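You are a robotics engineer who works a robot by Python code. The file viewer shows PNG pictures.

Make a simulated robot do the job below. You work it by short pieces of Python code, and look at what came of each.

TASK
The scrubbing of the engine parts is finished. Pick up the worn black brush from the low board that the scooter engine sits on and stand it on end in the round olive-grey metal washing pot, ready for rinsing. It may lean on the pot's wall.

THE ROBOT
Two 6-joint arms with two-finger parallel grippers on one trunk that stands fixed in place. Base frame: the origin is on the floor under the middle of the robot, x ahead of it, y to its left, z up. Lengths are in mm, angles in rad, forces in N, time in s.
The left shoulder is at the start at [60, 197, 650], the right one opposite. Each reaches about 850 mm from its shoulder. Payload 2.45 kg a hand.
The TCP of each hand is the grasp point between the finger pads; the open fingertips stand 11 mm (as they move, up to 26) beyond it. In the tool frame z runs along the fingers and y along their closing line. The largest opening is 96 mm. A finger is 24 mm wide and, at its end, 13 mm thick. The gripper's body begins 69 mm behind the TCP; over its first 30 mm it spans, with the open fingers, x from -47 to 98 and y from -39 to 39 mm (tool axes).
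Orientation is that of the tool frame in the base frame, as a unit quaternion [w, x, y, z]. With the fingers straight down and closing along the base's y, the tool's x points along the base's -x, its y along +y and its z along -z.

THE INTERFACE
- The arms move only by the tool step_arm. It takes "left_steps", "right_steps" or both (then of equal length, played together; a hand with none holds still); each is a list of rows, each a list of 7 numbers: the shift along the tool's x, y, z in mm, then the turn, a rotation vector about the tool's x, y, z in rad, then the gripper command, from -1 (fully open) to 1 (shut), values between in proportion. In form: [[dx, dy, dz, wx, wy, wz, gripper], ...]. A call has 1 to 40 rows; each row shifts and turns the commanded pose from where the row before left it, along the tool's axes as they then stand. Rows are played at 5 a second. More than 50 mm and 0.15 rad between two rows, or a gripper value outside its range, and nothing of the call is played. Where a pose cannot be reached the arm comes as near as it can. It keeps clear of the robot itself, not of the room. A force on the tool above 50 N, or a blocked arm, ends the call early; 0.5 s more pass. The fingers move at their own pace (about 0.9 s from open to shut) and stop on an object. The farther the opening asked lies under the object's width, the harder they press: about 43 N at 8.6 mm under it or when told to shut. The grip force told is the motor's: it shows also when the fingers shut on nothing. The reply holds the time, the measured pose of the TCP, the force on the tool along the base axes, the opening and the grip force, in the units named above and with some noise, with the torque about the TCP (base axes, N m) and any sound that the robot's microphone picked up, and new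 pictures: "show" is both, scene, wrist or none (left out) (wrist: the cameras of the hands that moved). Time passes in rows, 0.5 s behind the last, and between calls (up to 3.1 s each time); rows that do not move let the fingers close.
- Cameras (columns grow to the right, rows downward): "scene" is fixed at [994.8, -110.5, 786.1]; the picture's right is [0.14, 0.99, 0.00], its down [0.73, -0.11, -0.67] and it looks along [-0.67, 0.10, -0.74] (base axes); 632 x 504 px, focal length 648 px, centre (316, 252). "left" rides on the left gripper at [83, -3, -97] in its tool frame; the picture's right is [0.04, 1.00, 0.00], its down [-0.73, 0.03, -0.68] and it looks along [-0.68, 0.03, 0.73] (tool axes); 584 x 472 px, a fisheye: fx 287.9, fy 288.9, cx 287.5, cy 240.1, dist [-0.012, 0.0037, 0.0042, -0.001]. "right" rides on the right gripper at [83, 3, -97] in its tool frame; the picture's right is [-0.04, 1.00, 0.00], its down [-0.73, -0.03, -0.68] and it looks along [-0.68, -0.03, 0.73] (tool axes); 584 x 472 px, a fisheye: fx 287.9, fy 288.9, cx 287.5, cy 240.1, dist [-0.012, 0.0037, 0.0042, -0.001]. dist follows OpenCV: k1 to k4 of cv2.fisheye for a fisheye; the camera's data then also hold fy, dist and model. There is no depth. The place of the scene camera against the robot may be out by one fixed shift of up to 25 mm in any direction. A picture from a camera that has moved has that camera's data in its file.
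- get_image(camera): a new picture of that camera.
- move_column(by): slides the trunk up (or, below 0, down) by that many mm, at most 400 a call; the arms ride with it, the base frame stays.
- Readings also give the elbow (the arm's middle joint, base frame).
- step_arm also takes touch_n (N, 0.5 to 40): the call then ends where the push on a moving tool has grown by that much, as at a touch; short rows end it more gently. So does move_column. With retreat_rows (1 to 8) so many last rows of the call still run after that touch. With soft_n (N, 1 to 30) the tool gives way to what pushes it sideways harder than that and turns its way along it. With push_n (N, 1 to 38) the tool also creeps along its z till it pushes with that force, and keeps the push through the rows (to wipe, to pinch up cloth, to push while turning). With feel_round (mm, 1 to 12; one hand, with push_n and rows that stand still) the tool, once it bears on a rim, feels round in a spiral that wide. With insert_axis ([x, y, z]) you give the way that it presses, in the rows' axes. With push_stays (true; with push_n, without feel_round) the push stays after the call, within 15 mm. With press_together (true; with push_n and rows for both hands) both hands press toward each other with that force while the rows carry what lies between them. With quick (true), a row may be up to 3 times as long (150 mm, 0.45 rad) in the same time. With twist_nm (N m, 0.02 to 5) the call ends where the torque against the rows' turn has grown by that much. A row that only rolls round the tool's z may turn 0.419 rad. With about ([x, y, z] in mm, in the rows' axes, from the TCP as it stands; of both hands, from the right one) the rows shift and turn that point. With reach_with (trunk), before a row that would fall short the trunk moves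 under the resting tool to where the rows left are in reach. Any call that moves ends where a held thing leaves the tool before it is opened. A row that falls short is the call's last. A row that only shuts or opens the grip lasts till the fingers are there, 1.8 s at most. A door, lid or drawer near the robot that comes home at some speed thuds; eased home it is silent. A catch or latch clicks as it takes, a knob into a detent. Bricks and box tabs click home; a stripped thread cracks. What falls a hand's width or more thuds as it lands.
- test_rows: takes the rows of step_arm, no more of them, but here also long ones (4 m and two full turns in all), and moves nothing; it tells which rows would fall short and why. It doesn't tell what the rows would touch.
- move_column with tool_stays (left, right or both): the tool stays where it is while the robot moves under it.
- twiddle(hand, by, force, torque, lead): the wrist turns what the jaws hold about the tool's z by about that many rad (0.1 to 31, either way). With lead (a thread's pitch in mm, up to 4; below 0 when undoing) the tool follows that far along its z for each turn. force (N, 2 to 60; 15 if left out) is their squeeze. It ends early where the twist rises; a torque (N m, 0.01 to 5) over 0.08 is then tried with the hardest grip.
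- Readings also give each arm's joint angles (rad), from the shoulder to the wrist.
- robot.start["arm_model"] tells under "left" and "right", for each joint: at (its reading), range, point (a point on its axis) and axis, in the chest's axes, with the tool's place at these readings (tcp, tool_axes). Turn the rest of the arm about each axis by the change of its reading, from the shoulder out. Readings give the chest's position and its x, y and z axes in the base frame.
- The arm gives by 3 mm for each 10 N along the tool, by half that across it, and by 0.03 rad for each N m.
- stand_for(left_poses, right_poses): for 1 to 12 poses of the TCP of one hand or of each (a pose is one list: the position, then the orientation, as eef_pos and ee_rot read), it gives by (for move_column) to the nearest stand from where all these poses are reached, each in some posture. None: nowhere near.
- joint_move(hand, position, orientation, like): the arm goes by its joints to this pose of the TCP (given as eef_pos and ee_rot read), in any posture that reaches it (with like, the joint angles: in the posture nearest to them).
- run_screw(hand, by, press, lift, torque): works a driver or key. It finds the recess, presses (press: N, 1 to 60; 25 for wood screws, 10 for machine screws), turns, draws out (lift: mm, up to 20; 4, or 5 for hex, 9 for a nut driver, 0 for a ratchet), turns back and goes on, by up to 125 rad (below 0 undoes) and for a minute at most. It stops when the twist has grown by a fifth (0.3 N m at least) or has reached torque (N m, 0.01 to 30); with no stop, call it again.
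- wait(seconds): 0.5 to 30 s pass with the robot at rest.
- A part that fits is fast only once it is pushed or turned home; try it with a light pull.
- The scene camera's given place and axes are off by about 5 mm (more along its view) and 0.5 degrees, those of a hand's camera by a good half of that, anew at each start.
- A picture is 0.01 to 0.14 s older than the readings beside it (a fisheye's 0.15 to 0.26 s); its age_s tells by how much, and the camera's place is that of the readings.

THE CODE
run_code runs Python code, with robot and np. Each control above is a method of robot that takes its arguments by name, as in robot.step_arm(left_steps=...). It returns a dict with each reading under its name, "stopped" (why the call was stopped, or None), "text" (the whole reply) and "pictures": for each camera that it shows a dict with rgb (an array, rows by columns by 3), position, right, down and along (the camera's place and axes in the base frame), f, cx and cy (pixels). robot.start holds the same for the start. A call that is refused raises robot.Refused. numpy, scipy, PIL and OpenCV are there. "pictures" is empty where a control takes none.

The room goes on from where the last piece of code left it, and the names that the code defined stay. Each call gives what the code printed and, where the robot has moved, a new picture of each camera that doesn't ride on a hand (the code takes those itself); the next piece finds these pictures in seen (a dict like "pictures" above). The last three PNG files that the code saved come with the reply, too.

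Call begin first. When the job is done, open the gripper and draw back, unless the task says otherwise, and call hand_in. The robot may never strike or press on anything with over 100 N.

Request:
begin()

```text
The code runs in /workdir/runs/start0.
clock: 0.0
left_eef_pos: [435.4, 190.4, 346.8]
left_ee_rot: [-0.001, 0.001, 1.0, 0.0]
left_contact_force: [-0.2, -1.1, -0.1]
left_wrist_torque: [0.01, -0.03, 0.01]
left_opening: 96.0
left_grasp_force: 0.1
left_joint angles: [0.058, 0.853, 0.0, 2.058, -1.049, 0.405, 0.951]
left_elbow: [336.2, 278.1, 827.2]
right_eef_pos: [578.4, -235.5, 317.6]
right_ee_rot: [-0.001, 0.0, 1.0, 0.0]
right_contact_force: [-0.2, 1.0, 0.2]
right_wrist_torque: [-0.05, -0.01, 0.0]
right_opening: 95.8
right_grasp_force: 0.0
right_joint angles: [0.141, 1.127, 0.0, 1.339, -0.553, 0.702, 0.29]
right_elbow: [376.1, -279.0, 737.1]
trunk travel left (down, up): [-125.0, 465.0]
chest position: [1.7, 0.3, 648.0]
chest axes: [[1.0, 0.0002, -0.0008], [-0.0002, 1.0, 0.0], [0.0008, 0.0, 1.0]]
at 0 s; pictures: scene
```

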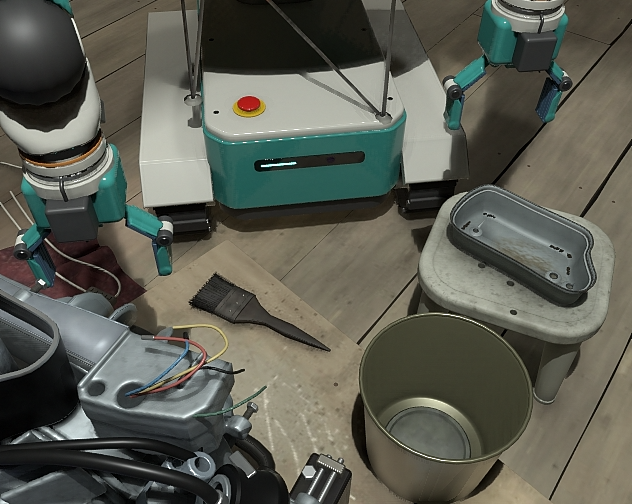

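```python
import numpy as np, cv2
from PIL import Image
print(robot.start.keys())
print(robot.start['arm_model'])
for c in ['left','right','scene']:
    r=robot.get_image(camera=c)
    p=r['pictures'][c]
    print({k:v for k,v in p.items() if k!='rgb'})
    im=Image.fromarray(p['rgb']); im=im.resize((im.width*2,im.height*2),Image.LANCZOS); im.save(f'{c}.png')
```

```text
dict_keys(['stopped', 'text', 'clock', 'left_eef_pos', 'left_ee_rot', 'left_contact_force', 'left_wrist_torque', 'left_opening', 'left_grasp_force', 'left_joint angles', 'left_elbow', 'right_eef_pos', 'right_ee_rot', 'right_contact_force', 'right_wrist_torque', 'right_opening', 'right_grasp_force', 'right_joint angles', 'right_elbow', 'trunk travel left (down, up)', 'chest position', 'chest axes', 'pictures', 'arm_model'])
{'left': {'at': [0.0569, 0.85399, 0.0, 2.05722, -1.04912, 0.40474, 0.95173], 'range': [[-2.25147, 2.25147], [-1.46608, 2.05949], [0.0, 0.0], [0.03491, 2.56563], [-2.86234, 2.86234], [-2.00713, 2.00713], [-3.00197, 3.00197]], 'point': [[59.6, 143.0, -147.0], [59.5, 197.2, 1.5], [135.0, 223.9, 62.1], [334.6, 278.2, 177.8], [390.0, 253.4, 101.0], [434.3, 191.0, -77.2], [434.4, 191.0, -147.2]], 'axis': [[-0.0007, 0.3429, 0.9394], [-0.0566, 0.9379, -0.3424], [0.0, 0.0, 0.0], [-0.0566, 0.9379, -0.3424], [-0.2287, 0.3217, 0.9188], [0.8145, 0.5802, -0.0004], [-0.0002, 0.001, 1.0]], 'slides': [False, False, False, False, False, False, False], 'tcp': [434.4, 190.8, -298.8], 'tool_axes': [[-1.0, 0.0, -0.0002], [0.0, 1.0, -0.001], [0.0002, -0.001, -1.0]]}, 'right': {'at': [0.14155, 1.12713, 0.0, 1.33937, -0.55292, 0.70197, 0.28972], 'range': [[-2.25147, 2.25147], [-1.46608, 2.05949], [0.0, 0.0], [0.03491, 2.56563], [-2.86234, 2.86234], [-2.00713, 2.00713], [-3.00197, 3.00197]], 'point': [[59.6, -143.0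, -147.0], [59.5, -197.2, 1.5], [149.3, -224.0, 37.7], [373.9, -277.6, 91.3], [457.8, -272.0, 41.2], [577.9, -236.1, -106.8], [578.0, -236.1, -176.8]], 'axis': [[0.0007, 0.3429, -0.9394], [0.1407, 0.93, 0.3396], [0.0, 0.0, 0.0], [0.1407, 0.93, 0.3396], [0.6194, 0.1849, -0.763], [-0.2859, 0.9583, 0.0001], [0.0007, 0.0004, -1.0]], 'slides': [False, False, False, False, False, False, False], 'tcp': [578.1, -236.0, -328.4], 'tool_axes': [[-1.0, -0.0002, -0.0007], [-0.0002, 1.0, 0.0003], [0.0007, 0.0004, -1.0]]}}
{'position': array([352.4, 187.5, 445.8]), 'right': array([-0.0406,  0.9992, -0.0023]), 'down': array([0.7347, 0.0315, 0.6777]), 'along': array([ 0.6772,  0.0258, -0.7353]), 'f': 287.9, 'cx': 287.5, 'cy': 240.1, 'fy': 288.9, 'dist': array([-0.012 ,  0.0037,  0.0042, -0.001 ]), 'model': 'fisheye', 'age_s': 0.175}
{'position': array([ 495.5, -231.7,  414.5]), 'right': array([0.0401, 0.9992, 0.001 ]), 'down': array([ 0.7334, -0.0301,  0.6792]), 'along': array([ 0.6787, -0.0264, -0.734 ]), 'f': 287.9, 'cx': 287.5, 'cy': 240.1, 'fy': 288.9, 'dist': array([-0.012 ,  0.0037,  0.0042, -0.001 ]), 'model': 'fisheye', 'age_s': 0.186}
{'position': array([ 994.8, -110.5,  786.1]), 'right': array([0.1443, 0.9895, 0.    ]), 'down': array([ 0.7322, -0.1068, -0.6727]), 'along': array([-0.6656,  0.0971, -0.74  ]), 'f': 648.5, 'cx': 316.0, 'cy': 252.0, 'age_s': 0.052}
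at 0 s; pictures: left.png, right.png, scene.png
```

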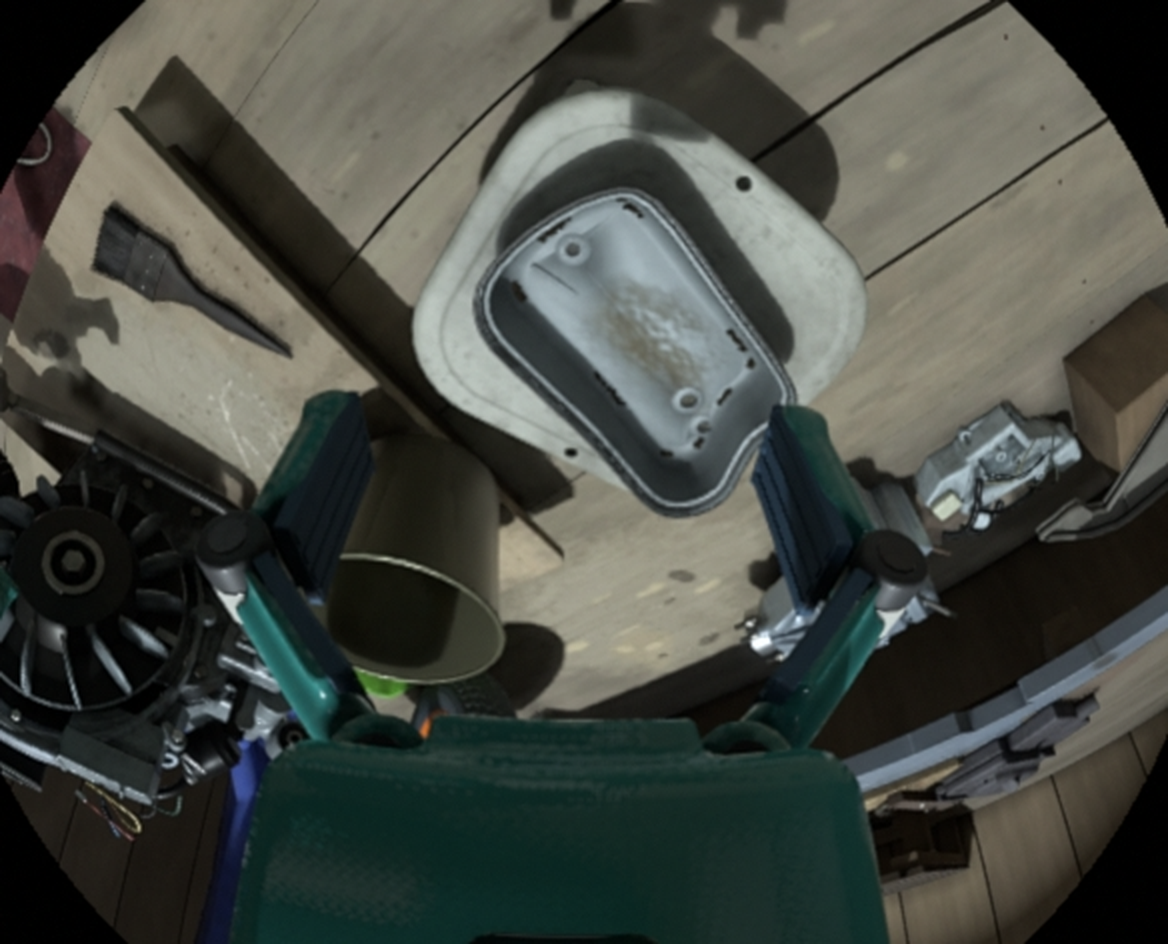

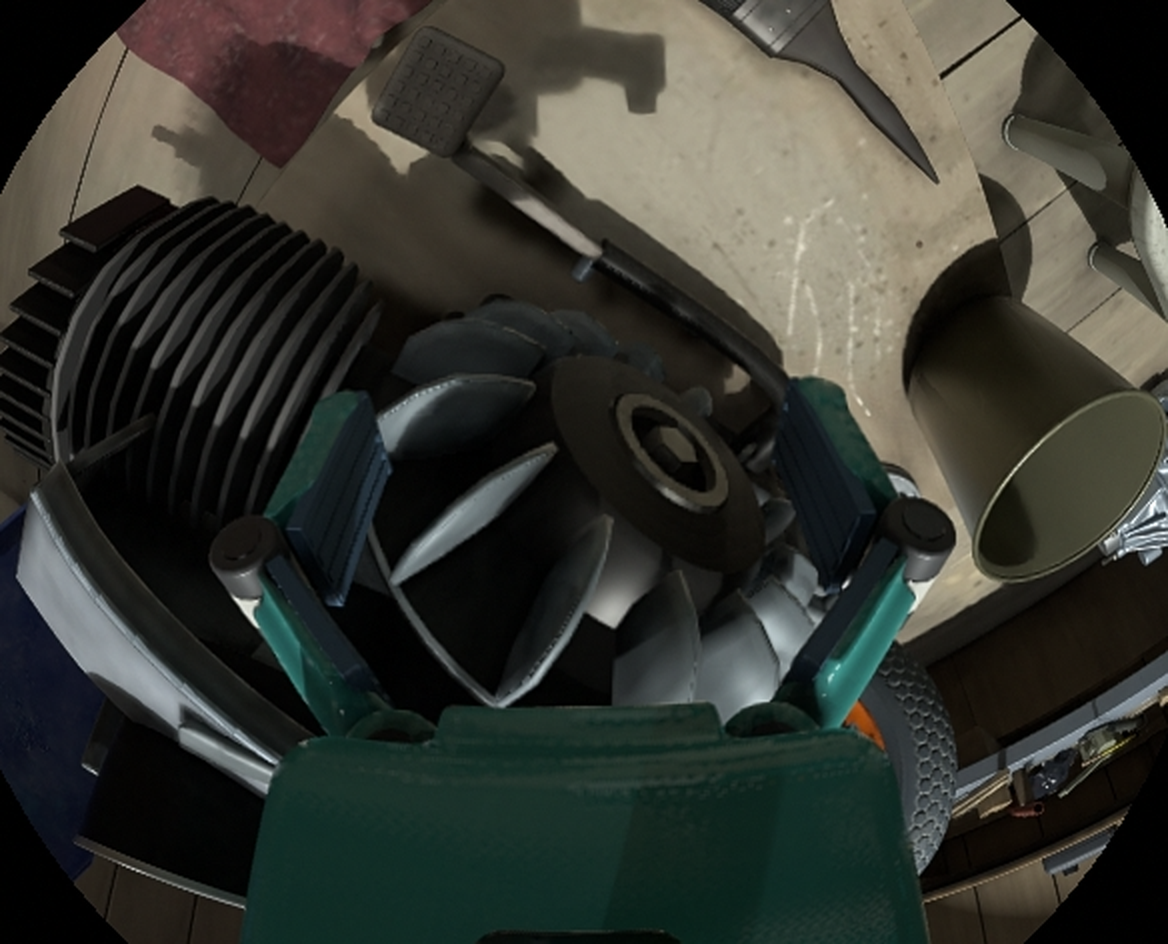

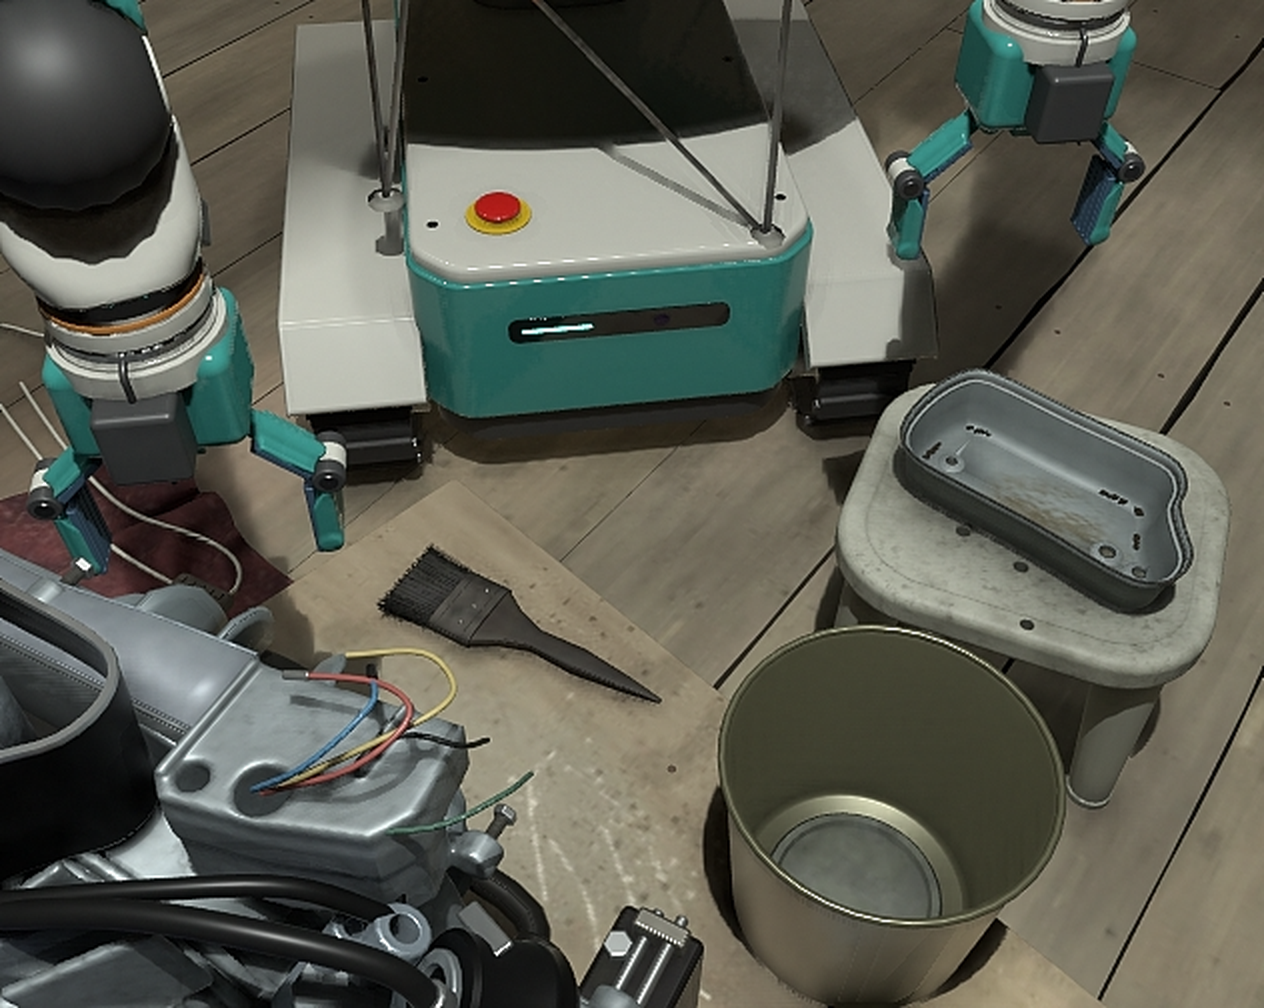

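```python
from scipy.spatial.transform import Rotation as Rot
from scipy.optimize import least_squares
np.set_printoptions(precision=3,suppress=True)
def ray(p,u,v):
    if p.get('model')=='fisheye':
        x=(u-p['cx'])/p['f']; y=(v-p['cy'])/p['fy']
        td=np.hypot(x,y); th=td; k=p['dist']
        for _ in range(30):
            th=td/(1+k[0]*th**2+k[1]*th**4+k[2]*th**6+k[3]*th**8)
        s=np.sin(th)/max(td,1e-9)
        d=np.array([x*s,y*s,np.cos(th)])
    else:
        d=np.array([(u-p['cx'])/p['f'],(v-p['cy'])/p['f'],1]); d/=np.linalg.norm(d)
    D=d[0]*np.array(p['right'])+d[1]*np.array(p['down'])+d[2]*np.array(p['along'])
    return np.array(p['position'],float),D/np.linalg.norm(D)
def proj(p,X):
    X=np.atleast_2d(X)-np.array(p['position'])
    x=X@np.array(p['right']); y=X@np.array(p['down']); z=X@np.array(p['along'])
    if p.get('model')=='fisheye':
        r=np.hypot(x,y); th=np.arctan2(r,z); k=p['dist']
        td=th*(1+k[0]*th**2+k[1]*th**4+k[2]*th**6+k[3]*th**8)
        return np.c_[p['cx']+p['f']*td*x/r,p['cy']+p['fy']*td*y/r]
    return np.c_[p['cx']+p['f']*x/z,p['cy']+p['f']*y/z]
def tri(obs):
    A=np.zeros((3,3));b=np.zeros(3);rs=[ray(*o) for o in obs]
    for o,d in rs:
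        M=np.eye(3)-np.outer(d,d);A+=M;b+=M@o
    X=np.linalg.solve(A,b)
    return X,[round(float(np.linalg.norm(np.cross(X-o,d))),1) for o,d in rs]
def onz(p,u,v,z):
    o,d=ray(p,u,v); return o+d*(z-o[2])/d[2]
P0={c:robot.get_image(camera=c)['pictures'][c] for c in ['left','right','scene']}
L,R_,S=P0['left'],P0['right'],P0['scene']
h=lambda p,u,v:(p,u/2-0.25,v/2-0.25)
print('tip',tri([h(L,291,357),h(R_,937,183)]),tri([h(L,291,357),h(R_,937,183),h(S,661,701)]))
print('ferrule corner',tri([h(L,155,301),h(R_,775,55)]),tri([h(L,155,301),h(R_,775,55),h(S,470,645)]))
print('bristle corners',tri([h(L,113,203),h(S,431,546)]),tri([h(L,93,267),h(S,379,606)]))
print('board corner',tri([h(L,120,107),h(S,455,481)]))
rimS=[(720,750),(735,692),(790,645),(870,626),(950,642),(1020,690),(1064,790),(1040,872),(980,914),(915,923),(830,902),(760,845)]
rimL=[(345,557),(400,561),(460,586),(503,640),(480,672),(420,684),(360,671)]
rimR=[(975,555),(990,500),(1040,440),(1100,398),(1140,392),(1164,420),(1140,490),(1080,550),(1010,581)]
def fitcirc(sets,x0):
    def res(x):
        out=[]
        for p,pts in sets:
            for u,v in pts:
                X=onz(p,u,v,x[2]); out.append(np.hypot(*(X[:2]-x[:2]))-x[3])
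        return out
    r=least_squares(res,x0); return r.x,np.round(r.fun,1)
hf=lambda pts:[(u/2-.25,v/2-.25) for u,v in pts]
print(fitcirc([(S,hf(rimS)),(L,hf(rimL)),(R_,hf(rimR))],[600,50,250,90]))
print(fitcirc([(L,hf(rimL)),(R_,hf(rimR))],[600,50,250,90]))
```

```text
tip (array([553.157, -16.923, 101.419]), [0.8, 0.8]) (array([551.279, -21.211, 104.366]), [5.7, 1.6, 6.8])
ferrule corner (array([ 494.06 , -129.051,  103.735]), [1.4, 1.4]) (array([ 493.132, -134.267,  106.149]), [6.3, 3.8, 8.9])
bristle corners (array([ 406.948, -157.828,  101.221]), [9.7, 9.7]) (array([ 454.453, -195.197,  103.988]), [7.5, 7.5])
board corner (array([ 337.429, -139.387,   90.83 ]), [9.1, 9.1])
(array([687.208,  62.777, 236.865,  80.882]), array([  3.8,   5.1,   3.1,   2.4,   1.6,   0.5,  -0.9,   0.1,   0.1,
        -0.5,  -0.4,  -0.4,  -6.9,  -1.3,   2.3,   7.6,   8.2,   7.5,
         0.8,  -3.5,  -1.6,  -1.9,  -0.9,  -1. ,  -1.6,  -7.7, -10.9,
        -3.7]))
(array([693.154,  66.946, 233.504,  80.541]), array([ -4.1,  -1.3,  -0.3,   3.2,   5.1,   7.9,   4.8,  -4.1,  -1. ,
         0.2,   2.6,   3.3,   2.9,  -4.5, -10. ,  -4.4]))
at 0 s; pictures: none, as the robot has not moved
```

```python
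def Rq(q): return Rot.from_quat([q[1],q[2],q[3],q[0]])
def qR(R):
    q=R.as_quat(); return [float(q[3]),float(q[0]),float(q[1]),float(q[2])]
last=dict(robot.start)
def upd(r):
    for k,v in r.items():
        if k not in('pictures',): last[k]=v
    return r
def pose(hand): return np.array(last[hand+'_eef_pos'],float),Rq(last[hand+'_ee_rot'])
def mkrows(p0,R0,p1,R1,g,step=25,astep=0.1,n=None):
    p1=np.array(p1,float); rv=(R0.inv()*R1).as_rotvec()
    if n is None: n=max(1,int(np.ceil(np.linalg.norm(p1-p0)/step)),int(np.ceil(np.linalg.norm(rv)/astep)))
    rows=[];Rc=R0
    for i in range(n):
        d=Rc.inv().apply((p1-p0)/n)
        rows.append([*map(float,d),*map(float,rv/n),float(g)]); Rc=Rc*Rot.from_rotvec(rv/n)
    return rows
def rep(r,hand):
    print('stopped',r['stopped'],'| pos',r[hand+'_eef_pos'],'rot',r[hand+'_ee_rot'],'F',r[hand+'_contact_force'],'T',r[hand+'_wrist_torque'],'open',r[hand+'_opening'],'grip',r[hand+'_grasp_force'],'\n  q',r[hand+'_joint angles'],'elbow',r[hand+'_elbow'],'chest',r.get('chest position'))
def go(hand,p1,R1=None,g=-1,step=25,astep=0.1,hold=1,**kw):
    p0,R0=pose(hand)
    if R1 is None: R1=R0
    rows=mkrows(p0,R0,p1,R1,g,step,astep)+[[0,0,0,0,0,0,float(g)]]*hold
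    r=upd(robot.step_arm(**{hand+'_steps':rows},**kw)); rep(r,hand); return r
def snap(c,name=None,sc=2,crop=None,gamma=1.0):
    p=robot.get_image(camera=c)['pictures'][c]
    save(p,name or c,sc,crop,gamma); return p
def save(p,name,sc=2,crop=None,gamma=1.0):
    a=p['rgb']
    if gamma!=1: a=(255*(a/255.)**gamma).astype(np.uint8)
    im=Image.fromarray(a)
    if crop: im=im.crop(crop)
    im.resize((int(im.width*sc),int(im.height*sc)),Image.LANCZOS).save(name+'.png')
def Rxz(x,z):
    z=np.array(z,float);z/=np.linalg.norm(z);x=np.array(x,float);x-=z*(x@z);x/=np.linalg.norm(x)
    return Rot.from_matrix(np.c_[x,np.cross(z,x),z])
Rdown=Rxz([-1,0,0],[0,0,-1])
r=go('left',[470,20,370],Rdown)
print(r['text'])
L1=snap('left',gamma=0.75)
```

```text
stopped None | pos [469.9, 22.3, 371.7] rot [-0.001, 0.001, 1.0, 0.0] F [0.0, -0.5, 0.3] T [0.03, 0.01, 0.01] open 96.0 grip 0.1 
  q [-0.342, 1.021, 0.0, 1.773, -0.644, 0.565, 0.927] elbow [343.4, 151.9, 823.4] chest [1.7, 0.3, 648.0]
clock: 3.0
left_eef_pos: [469.9, 22.3, 371.7]
left_ee_rot: [-0.001, 0.001, 1.0, 0.0]
left_contact_force: [0.0, -0.5, 0.3]
left_wrist_torque: [0.03, 0.01, 0.01]
left_opening: 96.0
left_grasp_force: 0.1
left_joint angles: [-0.342, 1.021, 0.0, 1.773, -0.644, 0.565, 0.927]
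left_elbow: [343.4, 151.9, 823.4]
right_eef_pos: [578.3, -236.5, 316.4]
right_ee_rot: [-0.001, 0.0, 1.0, 0.0]
right_contact_force: [0.4, 0.1, 0.0]
right_wrist_torque: [-0.01, 0.02, 0.02]
right_opening: 95.8
right_grasp_force: 0.0
right_joint angles: [0.141, 1.129, 0.0, 1.339, -0.553, 0.703, 0.29]
right_elbow: [375.1, -277.3, 737.2]
left joints allow a turn about the tool's z of: [3.84, -2.094]
trunk travel left (down, up): [-125.0, 465.0]
chest position: [1.7, 0.3, 648.0]
chest axes: [[1.0, 0.0002, -0.0008], [-0.0002, 1.0, 0.0], [0.0008, 0.0, 1.0]]
at 3 s; pictures: scene, left.png
```

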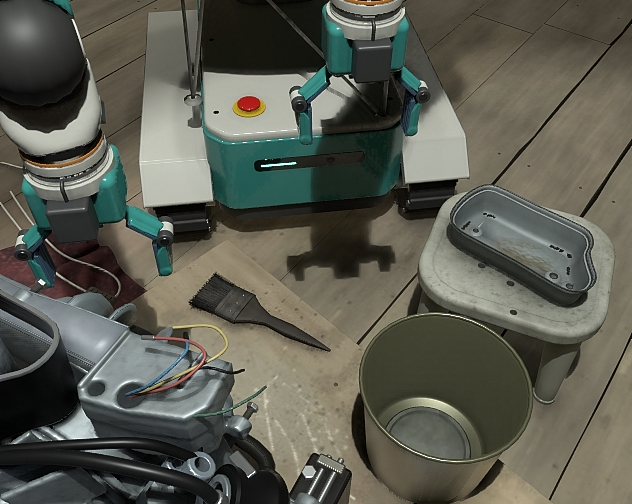

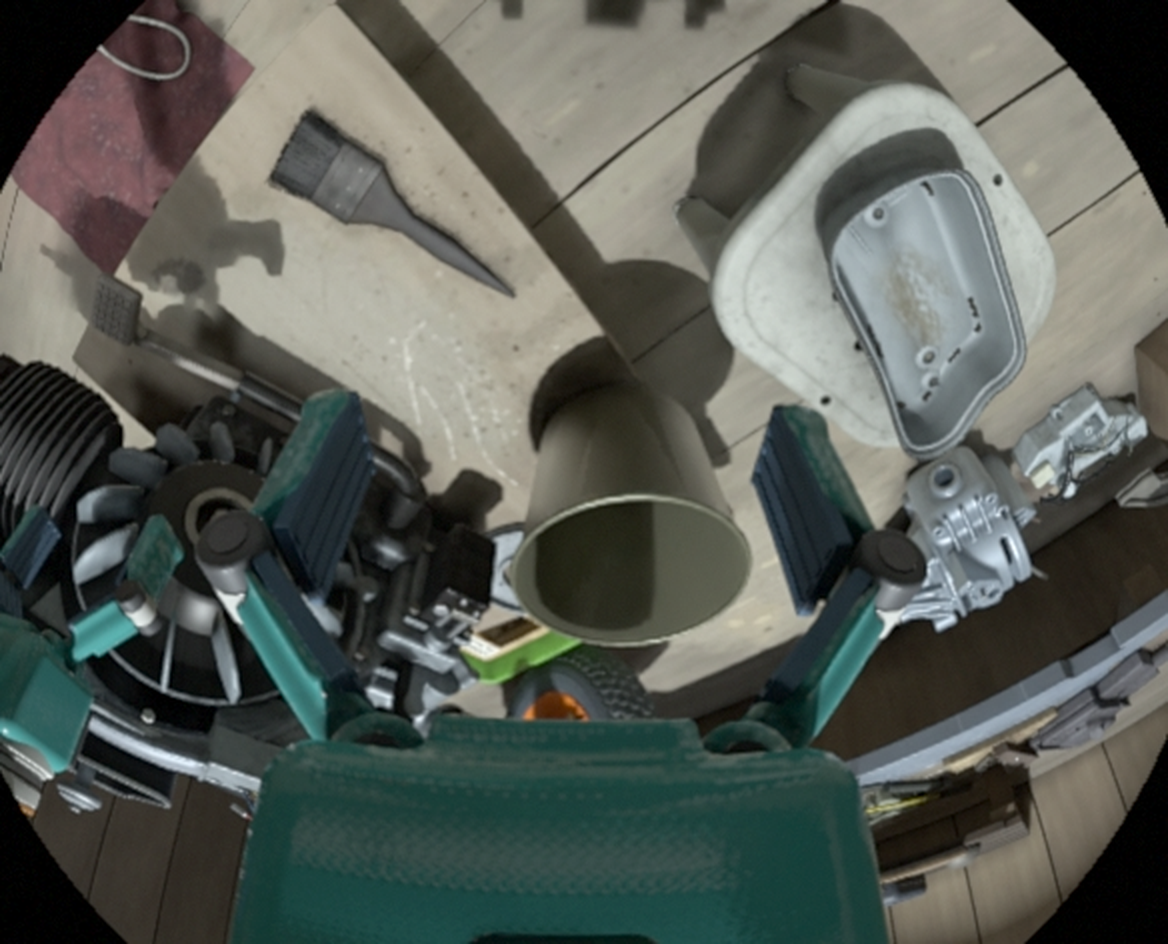

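```python
r=go('left',[690,75,390],Rdown,hold=2)
L2=snap('left',gamma=0.7)
```

```text
stopped None | pos [669.4, 68.4, 391.7] rot [-0.001, 0.001, 1.0, 0.0] F [0.0, 0.1, 0.1] T [0.03, 0.0, 0.0] open 96.0 grip 0.0 
  q [-0.18, 1.569, 0.0, 0.257, -0.347, 1.393, 0.255] elbow [389.7, 127.3, 632.3] chest [-1.4, -0.1, 644.4]
at 5 s; pictures: scene, left.png
```

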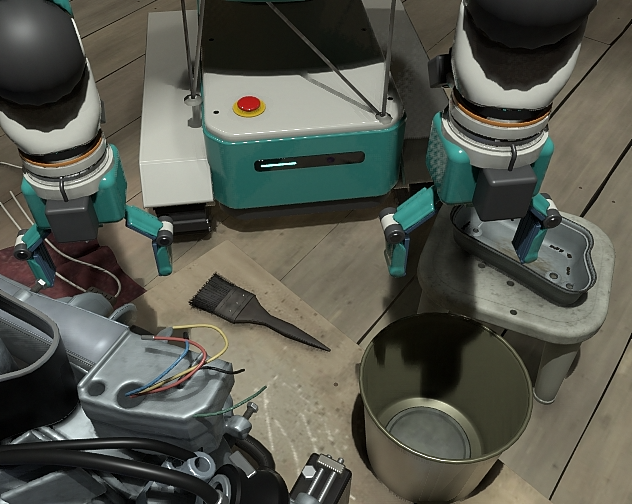

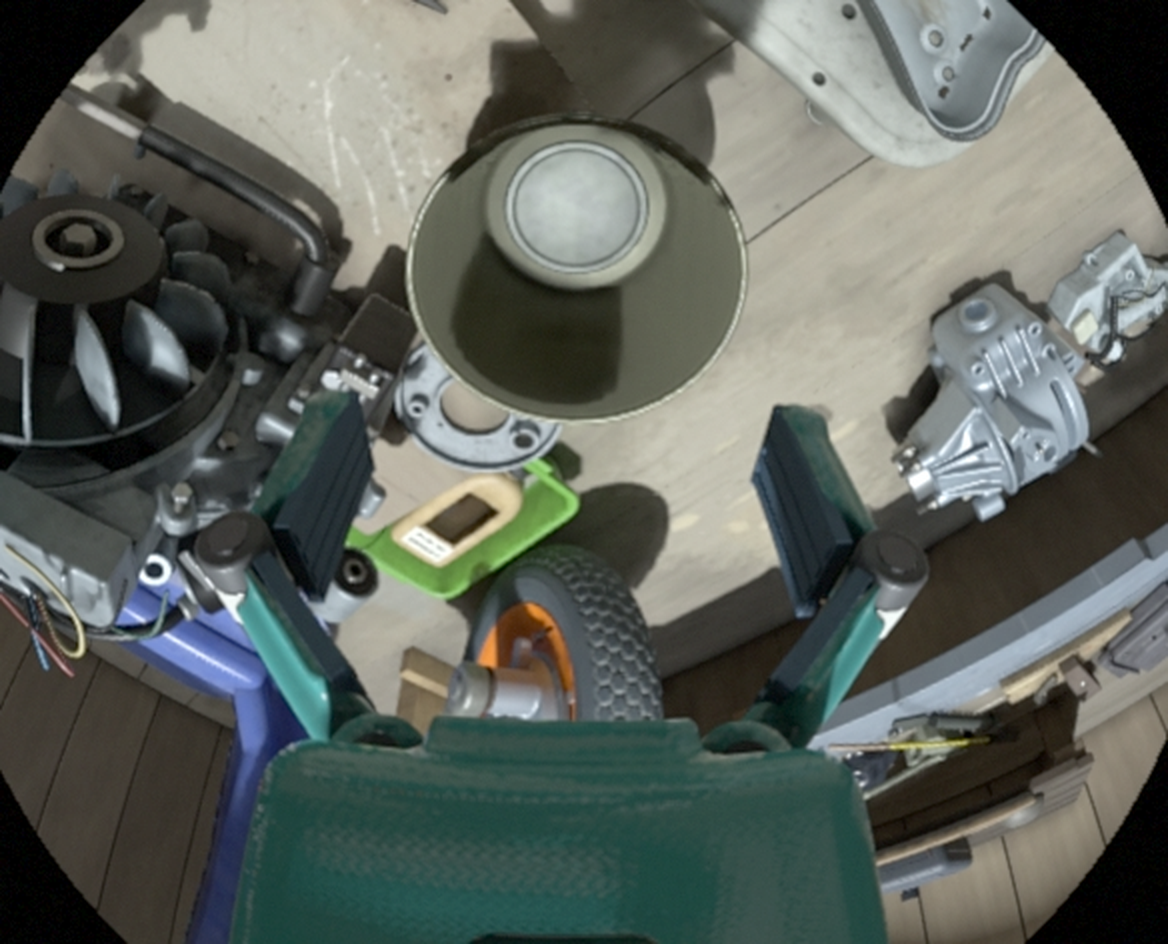

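```python
rimL1=[(511,570),(535,528),(580,504),(640,496),(700,506),(738,532),(751,565),(735,602),(690,631),(630,642),(570,632),(528,604)]
rimL2=[(408,268),(420,210),(460,160),(520,125),(580,116),(640,126),(700,165),(735,215),(746,275),(725,340),(670,395),(580,421),(500,404),(440,355)]
print('rim',fitcirc([(L1,hf(rimL1)),(L2,hf(rimL2))],[690,60,240,80]))
print('rim+',fitcirc([(L1,hf(rimL1)),(L2,hf(rimL2)),(L,hf(rimL)),(R_,hf(rimR))],[690,60,240,80]))
print('tip',tri([h(L,291,357),h(R_,937,183),h(L1,514,296),h(L2,446,12)]))
print('fc',tri([h(L,155,301),h(R_,775,55),h(L1,347,223)]))
print('br1',tri([h(L,113,203),h(L1,309,109)]),'br2',tri([h(L,93,267),h(L1,271,179)]))
print('board corner',tri([h(L,120,107),h(L1,336,2)]))
print('spot',tri([h(R_,919,244),h(L2,449,77)]))
# scene shift
def sres(x):
    S2=dict(S);S2['position']=np.array(S['position'])+x
    out=[]
    for X,uv in [(tri([h(L,291,357),h(R_,937,183),h(L1,514,296),h(L2,446,12)])[0],(661,701)),(tri([h(L,155,301),h(R_,775,55),h(L1,347,223)])[0],(470,645)),(tri([h(R_,919,244),h(L2,449,77)])[0],(671,769))]:
        out+=list(proj(S2,X)[0]-np.array(hf([uv])[0]))
    c=fitcirc([(L1,hf(rimL1)),(L2,hf(rimL2))],[690,60,240,80])[0]
    for u,v in hf(rimS):
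        X=onz(S2,u,v,c[2]); out.append(np.hypot(*(X[:2]-c[:2]))-c[3])
    return out
rr=least_squares(sres,[0,0,0]);print(rr.x,np.round(rr.fun,1))
S2=dict(S);S2['position']=np.array(S['position'])+rr.x
botL2=[(506,208),(577,146),(645,205),(577,268)]
botS=[(775,870),(856,818),(938,895),(800,832),(915,845)]
print('bottom disc',fitcirc([(L2,hf(botL2)),(S2,hf(botS))],[690,60,100,50]))
save(L2,'a',4,(190,40,390,230),0.7); save(S,'b',4,(340,300,550,504),0.8); save(L1,'c',6,(120,40,280,160),0.7)
```

```text
rim (array([696.259,  69.793, 233.389,  80.818]), array([ 1.6,  1.6,  0.9, -1. , -1.2, -1. ,  0.8,  2.5,  2.2, -0.4, -3. ,
       -3. ,  1.1,  1.3, -0.1, -0.2, -0.5, -0.1, -0.7, -0.3, -0.1, -0.9,
       -0.5,  0.4,  0.6, -0. ]))
rim+ (array([696.217,  69.242, 232.284,  80.977]), array([  0.9,   0.3,  -0.5,  -2.3,  -2. ,  -1.1,   1.5,   4. ,   4.1,
         1.4,  -2. ,  -2.9,   0.7,   0.8,  -0.7,  -0.7,  -0.8,  -0.3,
        -0.6,   0.1,   0.6,   0. ,   0.4,   1.2,   1. ,  -0.1,  -2.5,
        -1.1,  -1.7,   0.1,   2.2,   6.6,   5.3,  -4.7,  -0.5,   1.6,
         4.4,   5.1,   4.2,  -4.5, -11.4,  -6. ]))
tip (array([555.581, -17.231,  99.957]), [0.8, 3.1, 0.7, 3.1])
fc (array([ 494.631, -129.713,  104.618]), [1.5, 1.9, 1.7])
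br1 (array([ 413.387, -154.624,   92.783]), [0.5, 0.5]) br2 (array([ 456.876, -182.768,  106.893]), [0.4, 0.4])
board corner (array([ 342.292, -132.939,   86.713]), [0.2, 0.2])
spot (array([600.505, -16.076,  91.999]), [3.5, 3.5])
[  5.698  11.107 -11.369] [-0.5 -1.9  0.7 -4.9  1.3 -1.2  0.9  2.   0.4  0.4  0.6  0.5 -0.2  0.8
  0.4 -0.8 -1.6 -2.6]
bottom disc (array([696.871,  69.224,  98.617,  45.857]), array([ 2.5, -0.8,  0.4, -1.5, -0.9, -0.3,  0.1, -0.7,  1.1]))
at 5 s; pictures: a.png, b.png, c.png
```

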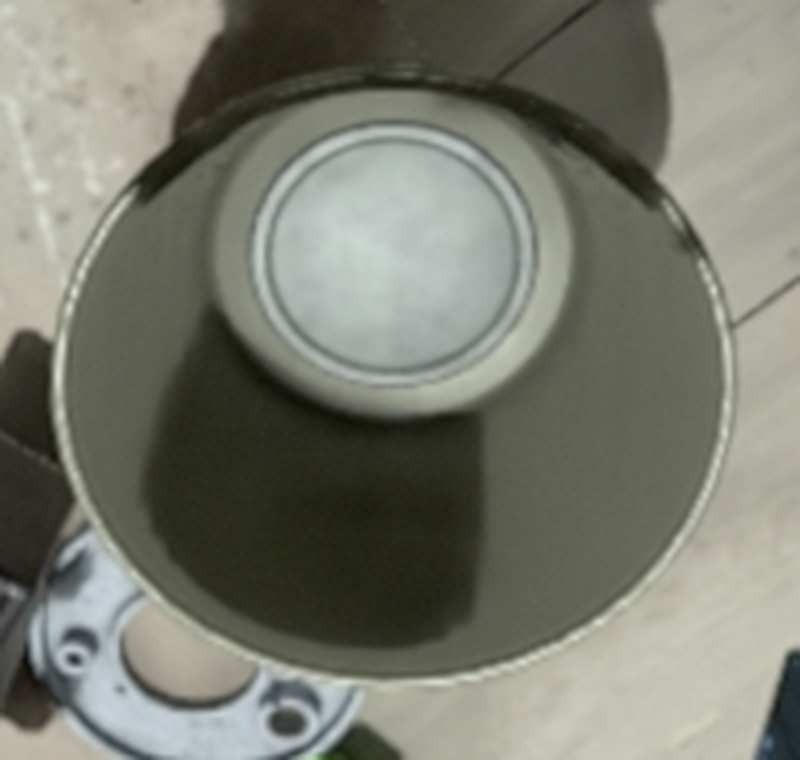

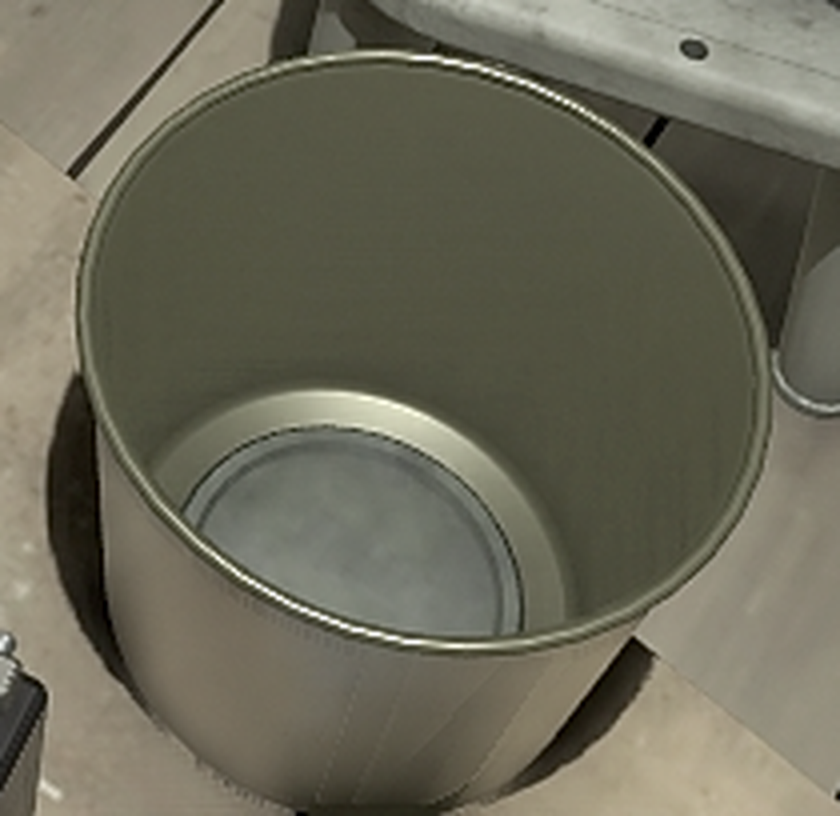

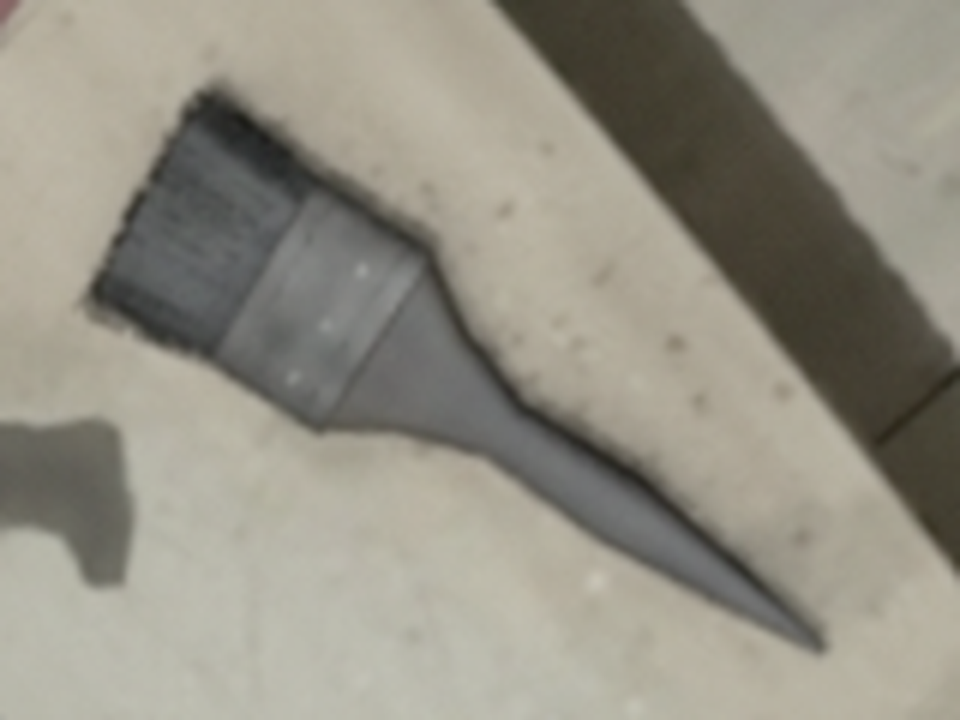

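```python
def Raz(az_deg,th_deg):
    # camera side (tool x) toward azimuth az; fingers pitched by th toward az (negative: hand leans to the az side)
    a=np.radians(az_deg);t=np.radians(th_deg);hz=np.array([np.cos(a),np.sin(a),0]);up=np.array([0,0,1.])
    return Rxz(np.cos(t)*hz+np.sin(t)*up,np.sin(t)*hz-np.cos(t)*up)
r=go('left',[500,40,400],Rdown)
r=go('right',[560,-250,400],Rdown)
r=go('right',[430,-340,430],Rdown)
r=go('left',[500,0,380],Raz(95,0),astep=0.12,hold=2)
S1=snap('scene'); L3=snap('left',gamma=0.75)
for z in (98,102):
  print([np.round(onz(L1,120+u/6-.4,40+v/6-.4,z)[:2],1).tolist() for u,v in [(826,652),(645,483),(605,540),(523,404),(485,455),(432,250),(320,430),(212,88),(88,305)]])
```

```text
stopped None | pos [498.0, 41.7, 395.9] rot [0.004, 0.001, 1.0, 0.0] F [0.9, -0.5, 1.0] T [0.02, 0.01, 0.0] open 96.0 grip 0.1 
  q [-0.307, 0.969, 0.0, 1.698, -0.567, 0.66, 0.791] elbow [343.3, 168.4, 828.0] chest [-1.3, -0.1, 644.5]
stopped None | pos [559.1, -252.6, 402.3] rot [-0.001, 0.0, 1.0, 0.0] F [-0.1, -0.1, 0.2] T [-0.02, 0.01, -0.01] open 95.8 grip 0.1 
  q [0.115, 0.887, 0.0, 1.506, -0.508, 0.775, 0.255] elbow [340.8, -290.9, 809.5] chest [-1.4, -0.1, 644.5]
stopped None | pos [428.5, -340.1, 427.7] rot [0.003, 0.0, 1.0, 0.001] F [0.5, 0.5, -0.4] T [-0.01, -0.04, 0.03] open 95.8 grip 0.0 
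  q [0.347, 0.531, 0.0, 2.016, -0.641, 0.562, 0.194] elbow [247.2, -354.3, 875.1] chest [-1.4, -0.1, 644.5]
stopped None | pos [501.5, -1.8, 381.5] rot [0.002, 0.674, 0.739, 0.0] F [0.0, -0.1, -0.8] T [-0.01, 0.0, 0.01] open 96.0 grip 0.1 
  q [-0.374, 1.063, 0.0, 1.6, -0.531, 0.675, -0.656] elbow [347.7, 137.6, 807.5] chest [-1.5, -0.1, 644.5]
[[557.9, -17.1], [515.1, -57.8], [529.0, -68.0], [494.9, -84.7], [506.8, -94.7], [457.3, -102.9], [497.9, -134.2], [413.7, -151.1], [460.4, -189.5]]
[[556.0, -16.7], [513.7, -57.0], [527.5, -67.0], [493.8, -83.6], [505.6, -93.5], [456.5, -101.6], [496.8, -132.6], [413.4, -149.3], [459.7, -187.3]]
at 14 s; pictures: scene, scene.png, left.png
```

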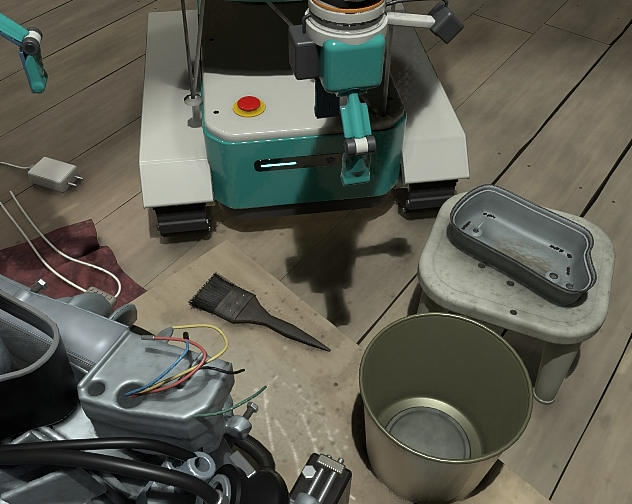

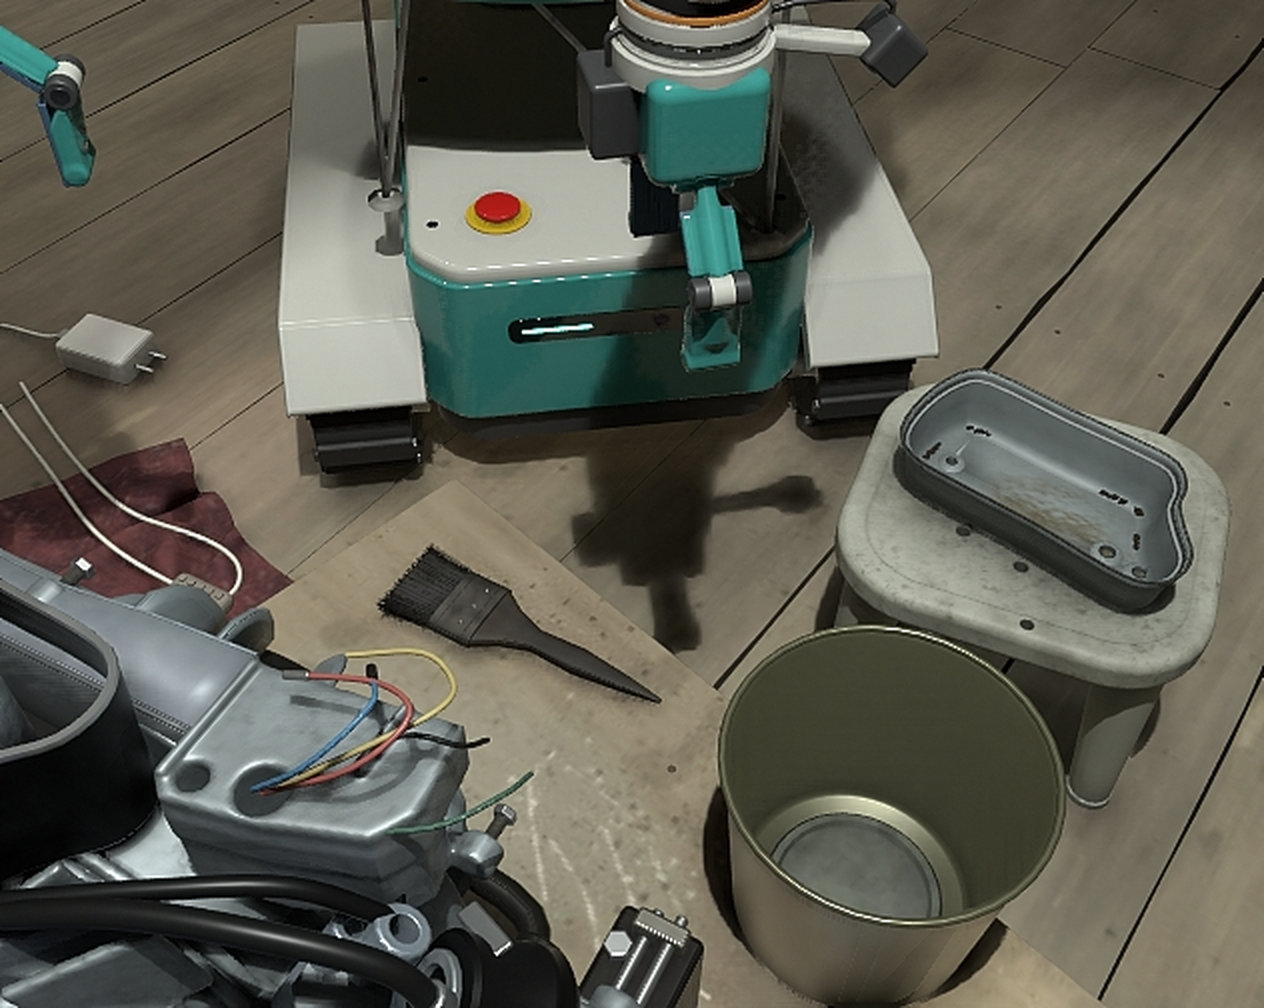

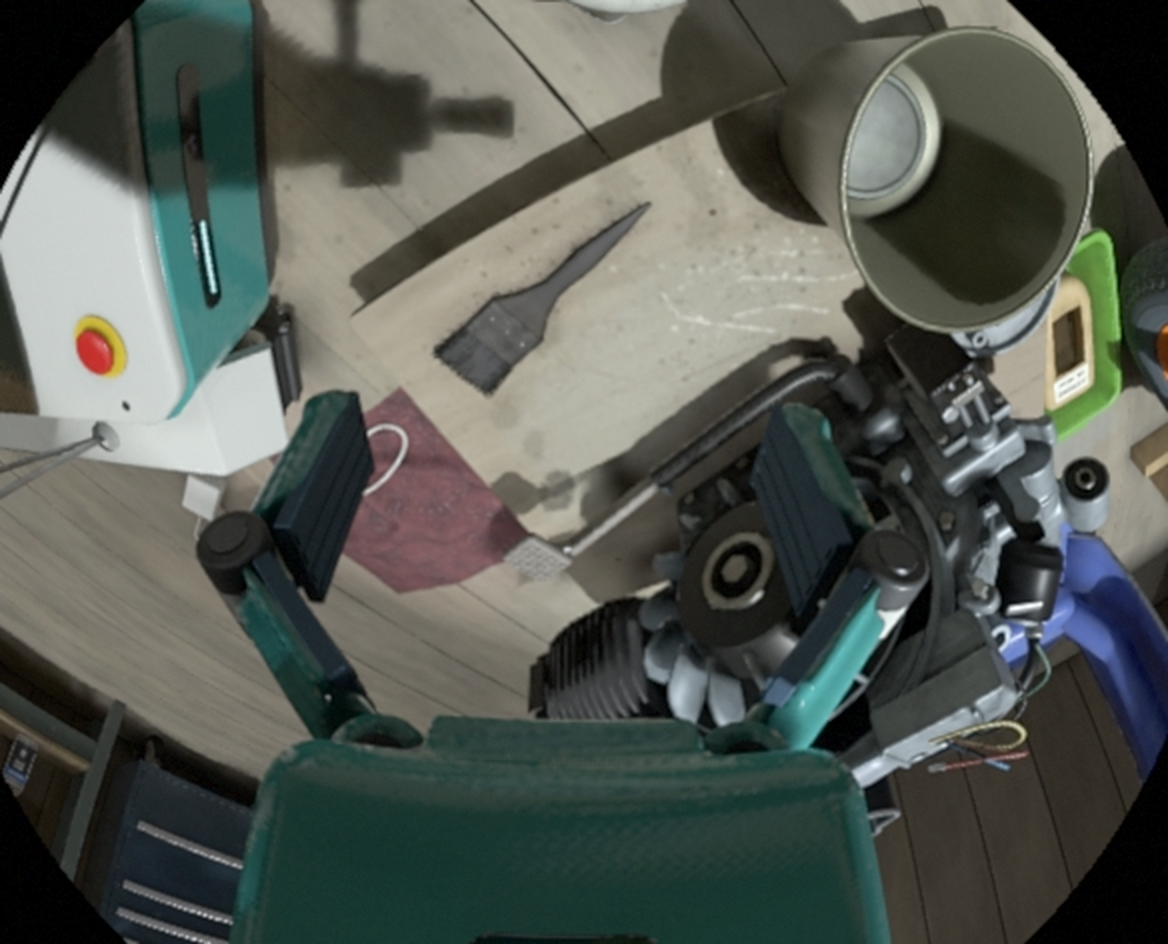

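```python
print('tip',tri([h(L,291,357),h(R_,937,183),h(L1,514,296),h(L3,651,202)]))
print('fc',tri([h(L,155,301),h(R_,775,55),h(L1,347,223),h(L3,543,338)]))
print('spot',tri([h(R_,919,244),h(L2,449,77),h(L3,712,212)]))
print('board corner',tri([h(L,120,107),h(L1,336,2),h(L3,351,316)]))
rimL3=[(843,180),(858,110),(900,53),(960,29),(1020,42),(1070,95),(1092,180),(1070,255),(1020,312),(955,330),(890,308),(852,250)]
print('rim',fitcirc([(L1,hf(rimL1)),(L2,hf(rimL2)),(L3,hf(rimL3))],[690,60,240,80]))
def P(p,R): return [*map(float,p),*qR(R)]
poses=[P([527,-54,120],Raz(51.7,-10)),P([510,-70,260],Raz(51.7,-10)),P([735,69,245],Raz(0,58)),P([700,69,420],Raz(0,70))]
print(robot.stand_for(left_poses=poses))
for p in poses: print(robot.stand_for(left_poses=[p])['text'][:200])
```

```text
tip (array([554.155, -16.191, 100.895]), [0.9, 1.7, 2.0, 2.5])
fc (array([ 494.77 , -129.165,  103.64 ]), [0.8, 2.0, 2.4, 2.1])
spot (array([600.219, -15.689,  91.073]), [3.0, 4.0, 1.0])
board corner (array([ 342.288, -130.296,   89.227]), [0.4, 1.6, 1.9])
rim (array([695.679,  70.191, 233.12 ,  81.071]), array([ 1.6,  1.2,  0.1, -2.1, -2.3, -2. ,  0.1,  2.3,  2.5,  0.4, -2.2,
       -2.5,  1.3,  1.2, -0.5, -0.9, -1.3, -1.1, -1.7, -1.2, -0.8, -1.2,
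       -0.4,  0.9,  1.2,  0.5,  1.1,  2.5,  3.1,  2.3,  1.1, -1.3,  0.1,
       -1.5, -0.6, -1.6,  0.6,  0.9]))
{'stopped': None, 'text': 'by: -100.0', 'by': -100.0, 'pictures': {}}
by: -100.0
by: -100.0
by: -100.0
by: 0.0
at 14 s; pictures: scene
```

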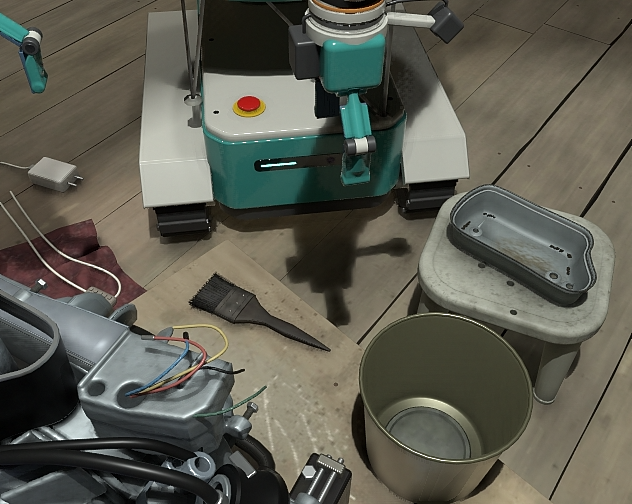

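```python
r=upd(robot.move_column(by=-100,tool_stays='both')); rep(r,'left'); rep(r,'right')
r=go('left',[505,-70,330],Raz(51.7,-10),g=0,hold=1)
r=go('left',[505,-80,220],Raz(51.7,-10),g=0,step=20,hold=2)
L4=snap('left',gamma=0.75); S4=snap('scene')
```

```text
stopped None | pos [500.3, -2.0, 382.0] rot [0.002, 0.673, 0.74, -0.002] F [0.8, 1.2, -0.3] T [0.02, 0.02, 0.02] open 96.0 grip 0.0 
  q [-0.438, 0.871, 0.0, 1.59, -0.414, 0.873, -0.74] elbow [314.1, 150.3, 762.7] chest [0.4, 2.0, 543.7]
stopped None | pos [429.3, -339.5, 429.9] rot [0.0, 0.0, 1.0, 0.0] F [-0.1, -0.6, 0.6] T [-0.01, 0.01, 0.01] open 95.8 grip 0.1 
  q [0.258, 0.321, 0.0, 1.95, -0.463, 0.831, 0.049] elbow [194.3, -334.9, 822.6] chest [0.4, 2.0, 543.7]
stopped None | pos [506.3, -69.3, 329.8] rot [0.039, 0.897, 0.433, -0.077] F [0.9, -0.2, -0.3] T [0.01, -0.01, 0.02] open 47.5 grip 0.1 
  q [-0.445, 1.089, 0.0, 1.377, -0.19, 0.873, -1.644] elbow [342.7, 114.4, 709.9] chest [0.5, 2.0, 543.7]
stopped None | pos [503.9, -78.1, 220.0] rot [0.039, 0.897, 0.434, -0.077] F [-0.3, 1.1, 0.0] T [-0.02, 0.02, -0.02] open 47.5 grip 0.1 
  q [-0.393, 1.326, 0.0, 1.292, -0.236, 0.716, -1.637] elbow [368.0, 93.6, 634.3] chest [0.5, 2.0, 543.7]
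at 20 s; pictures: scene, left.png, scene.png
```

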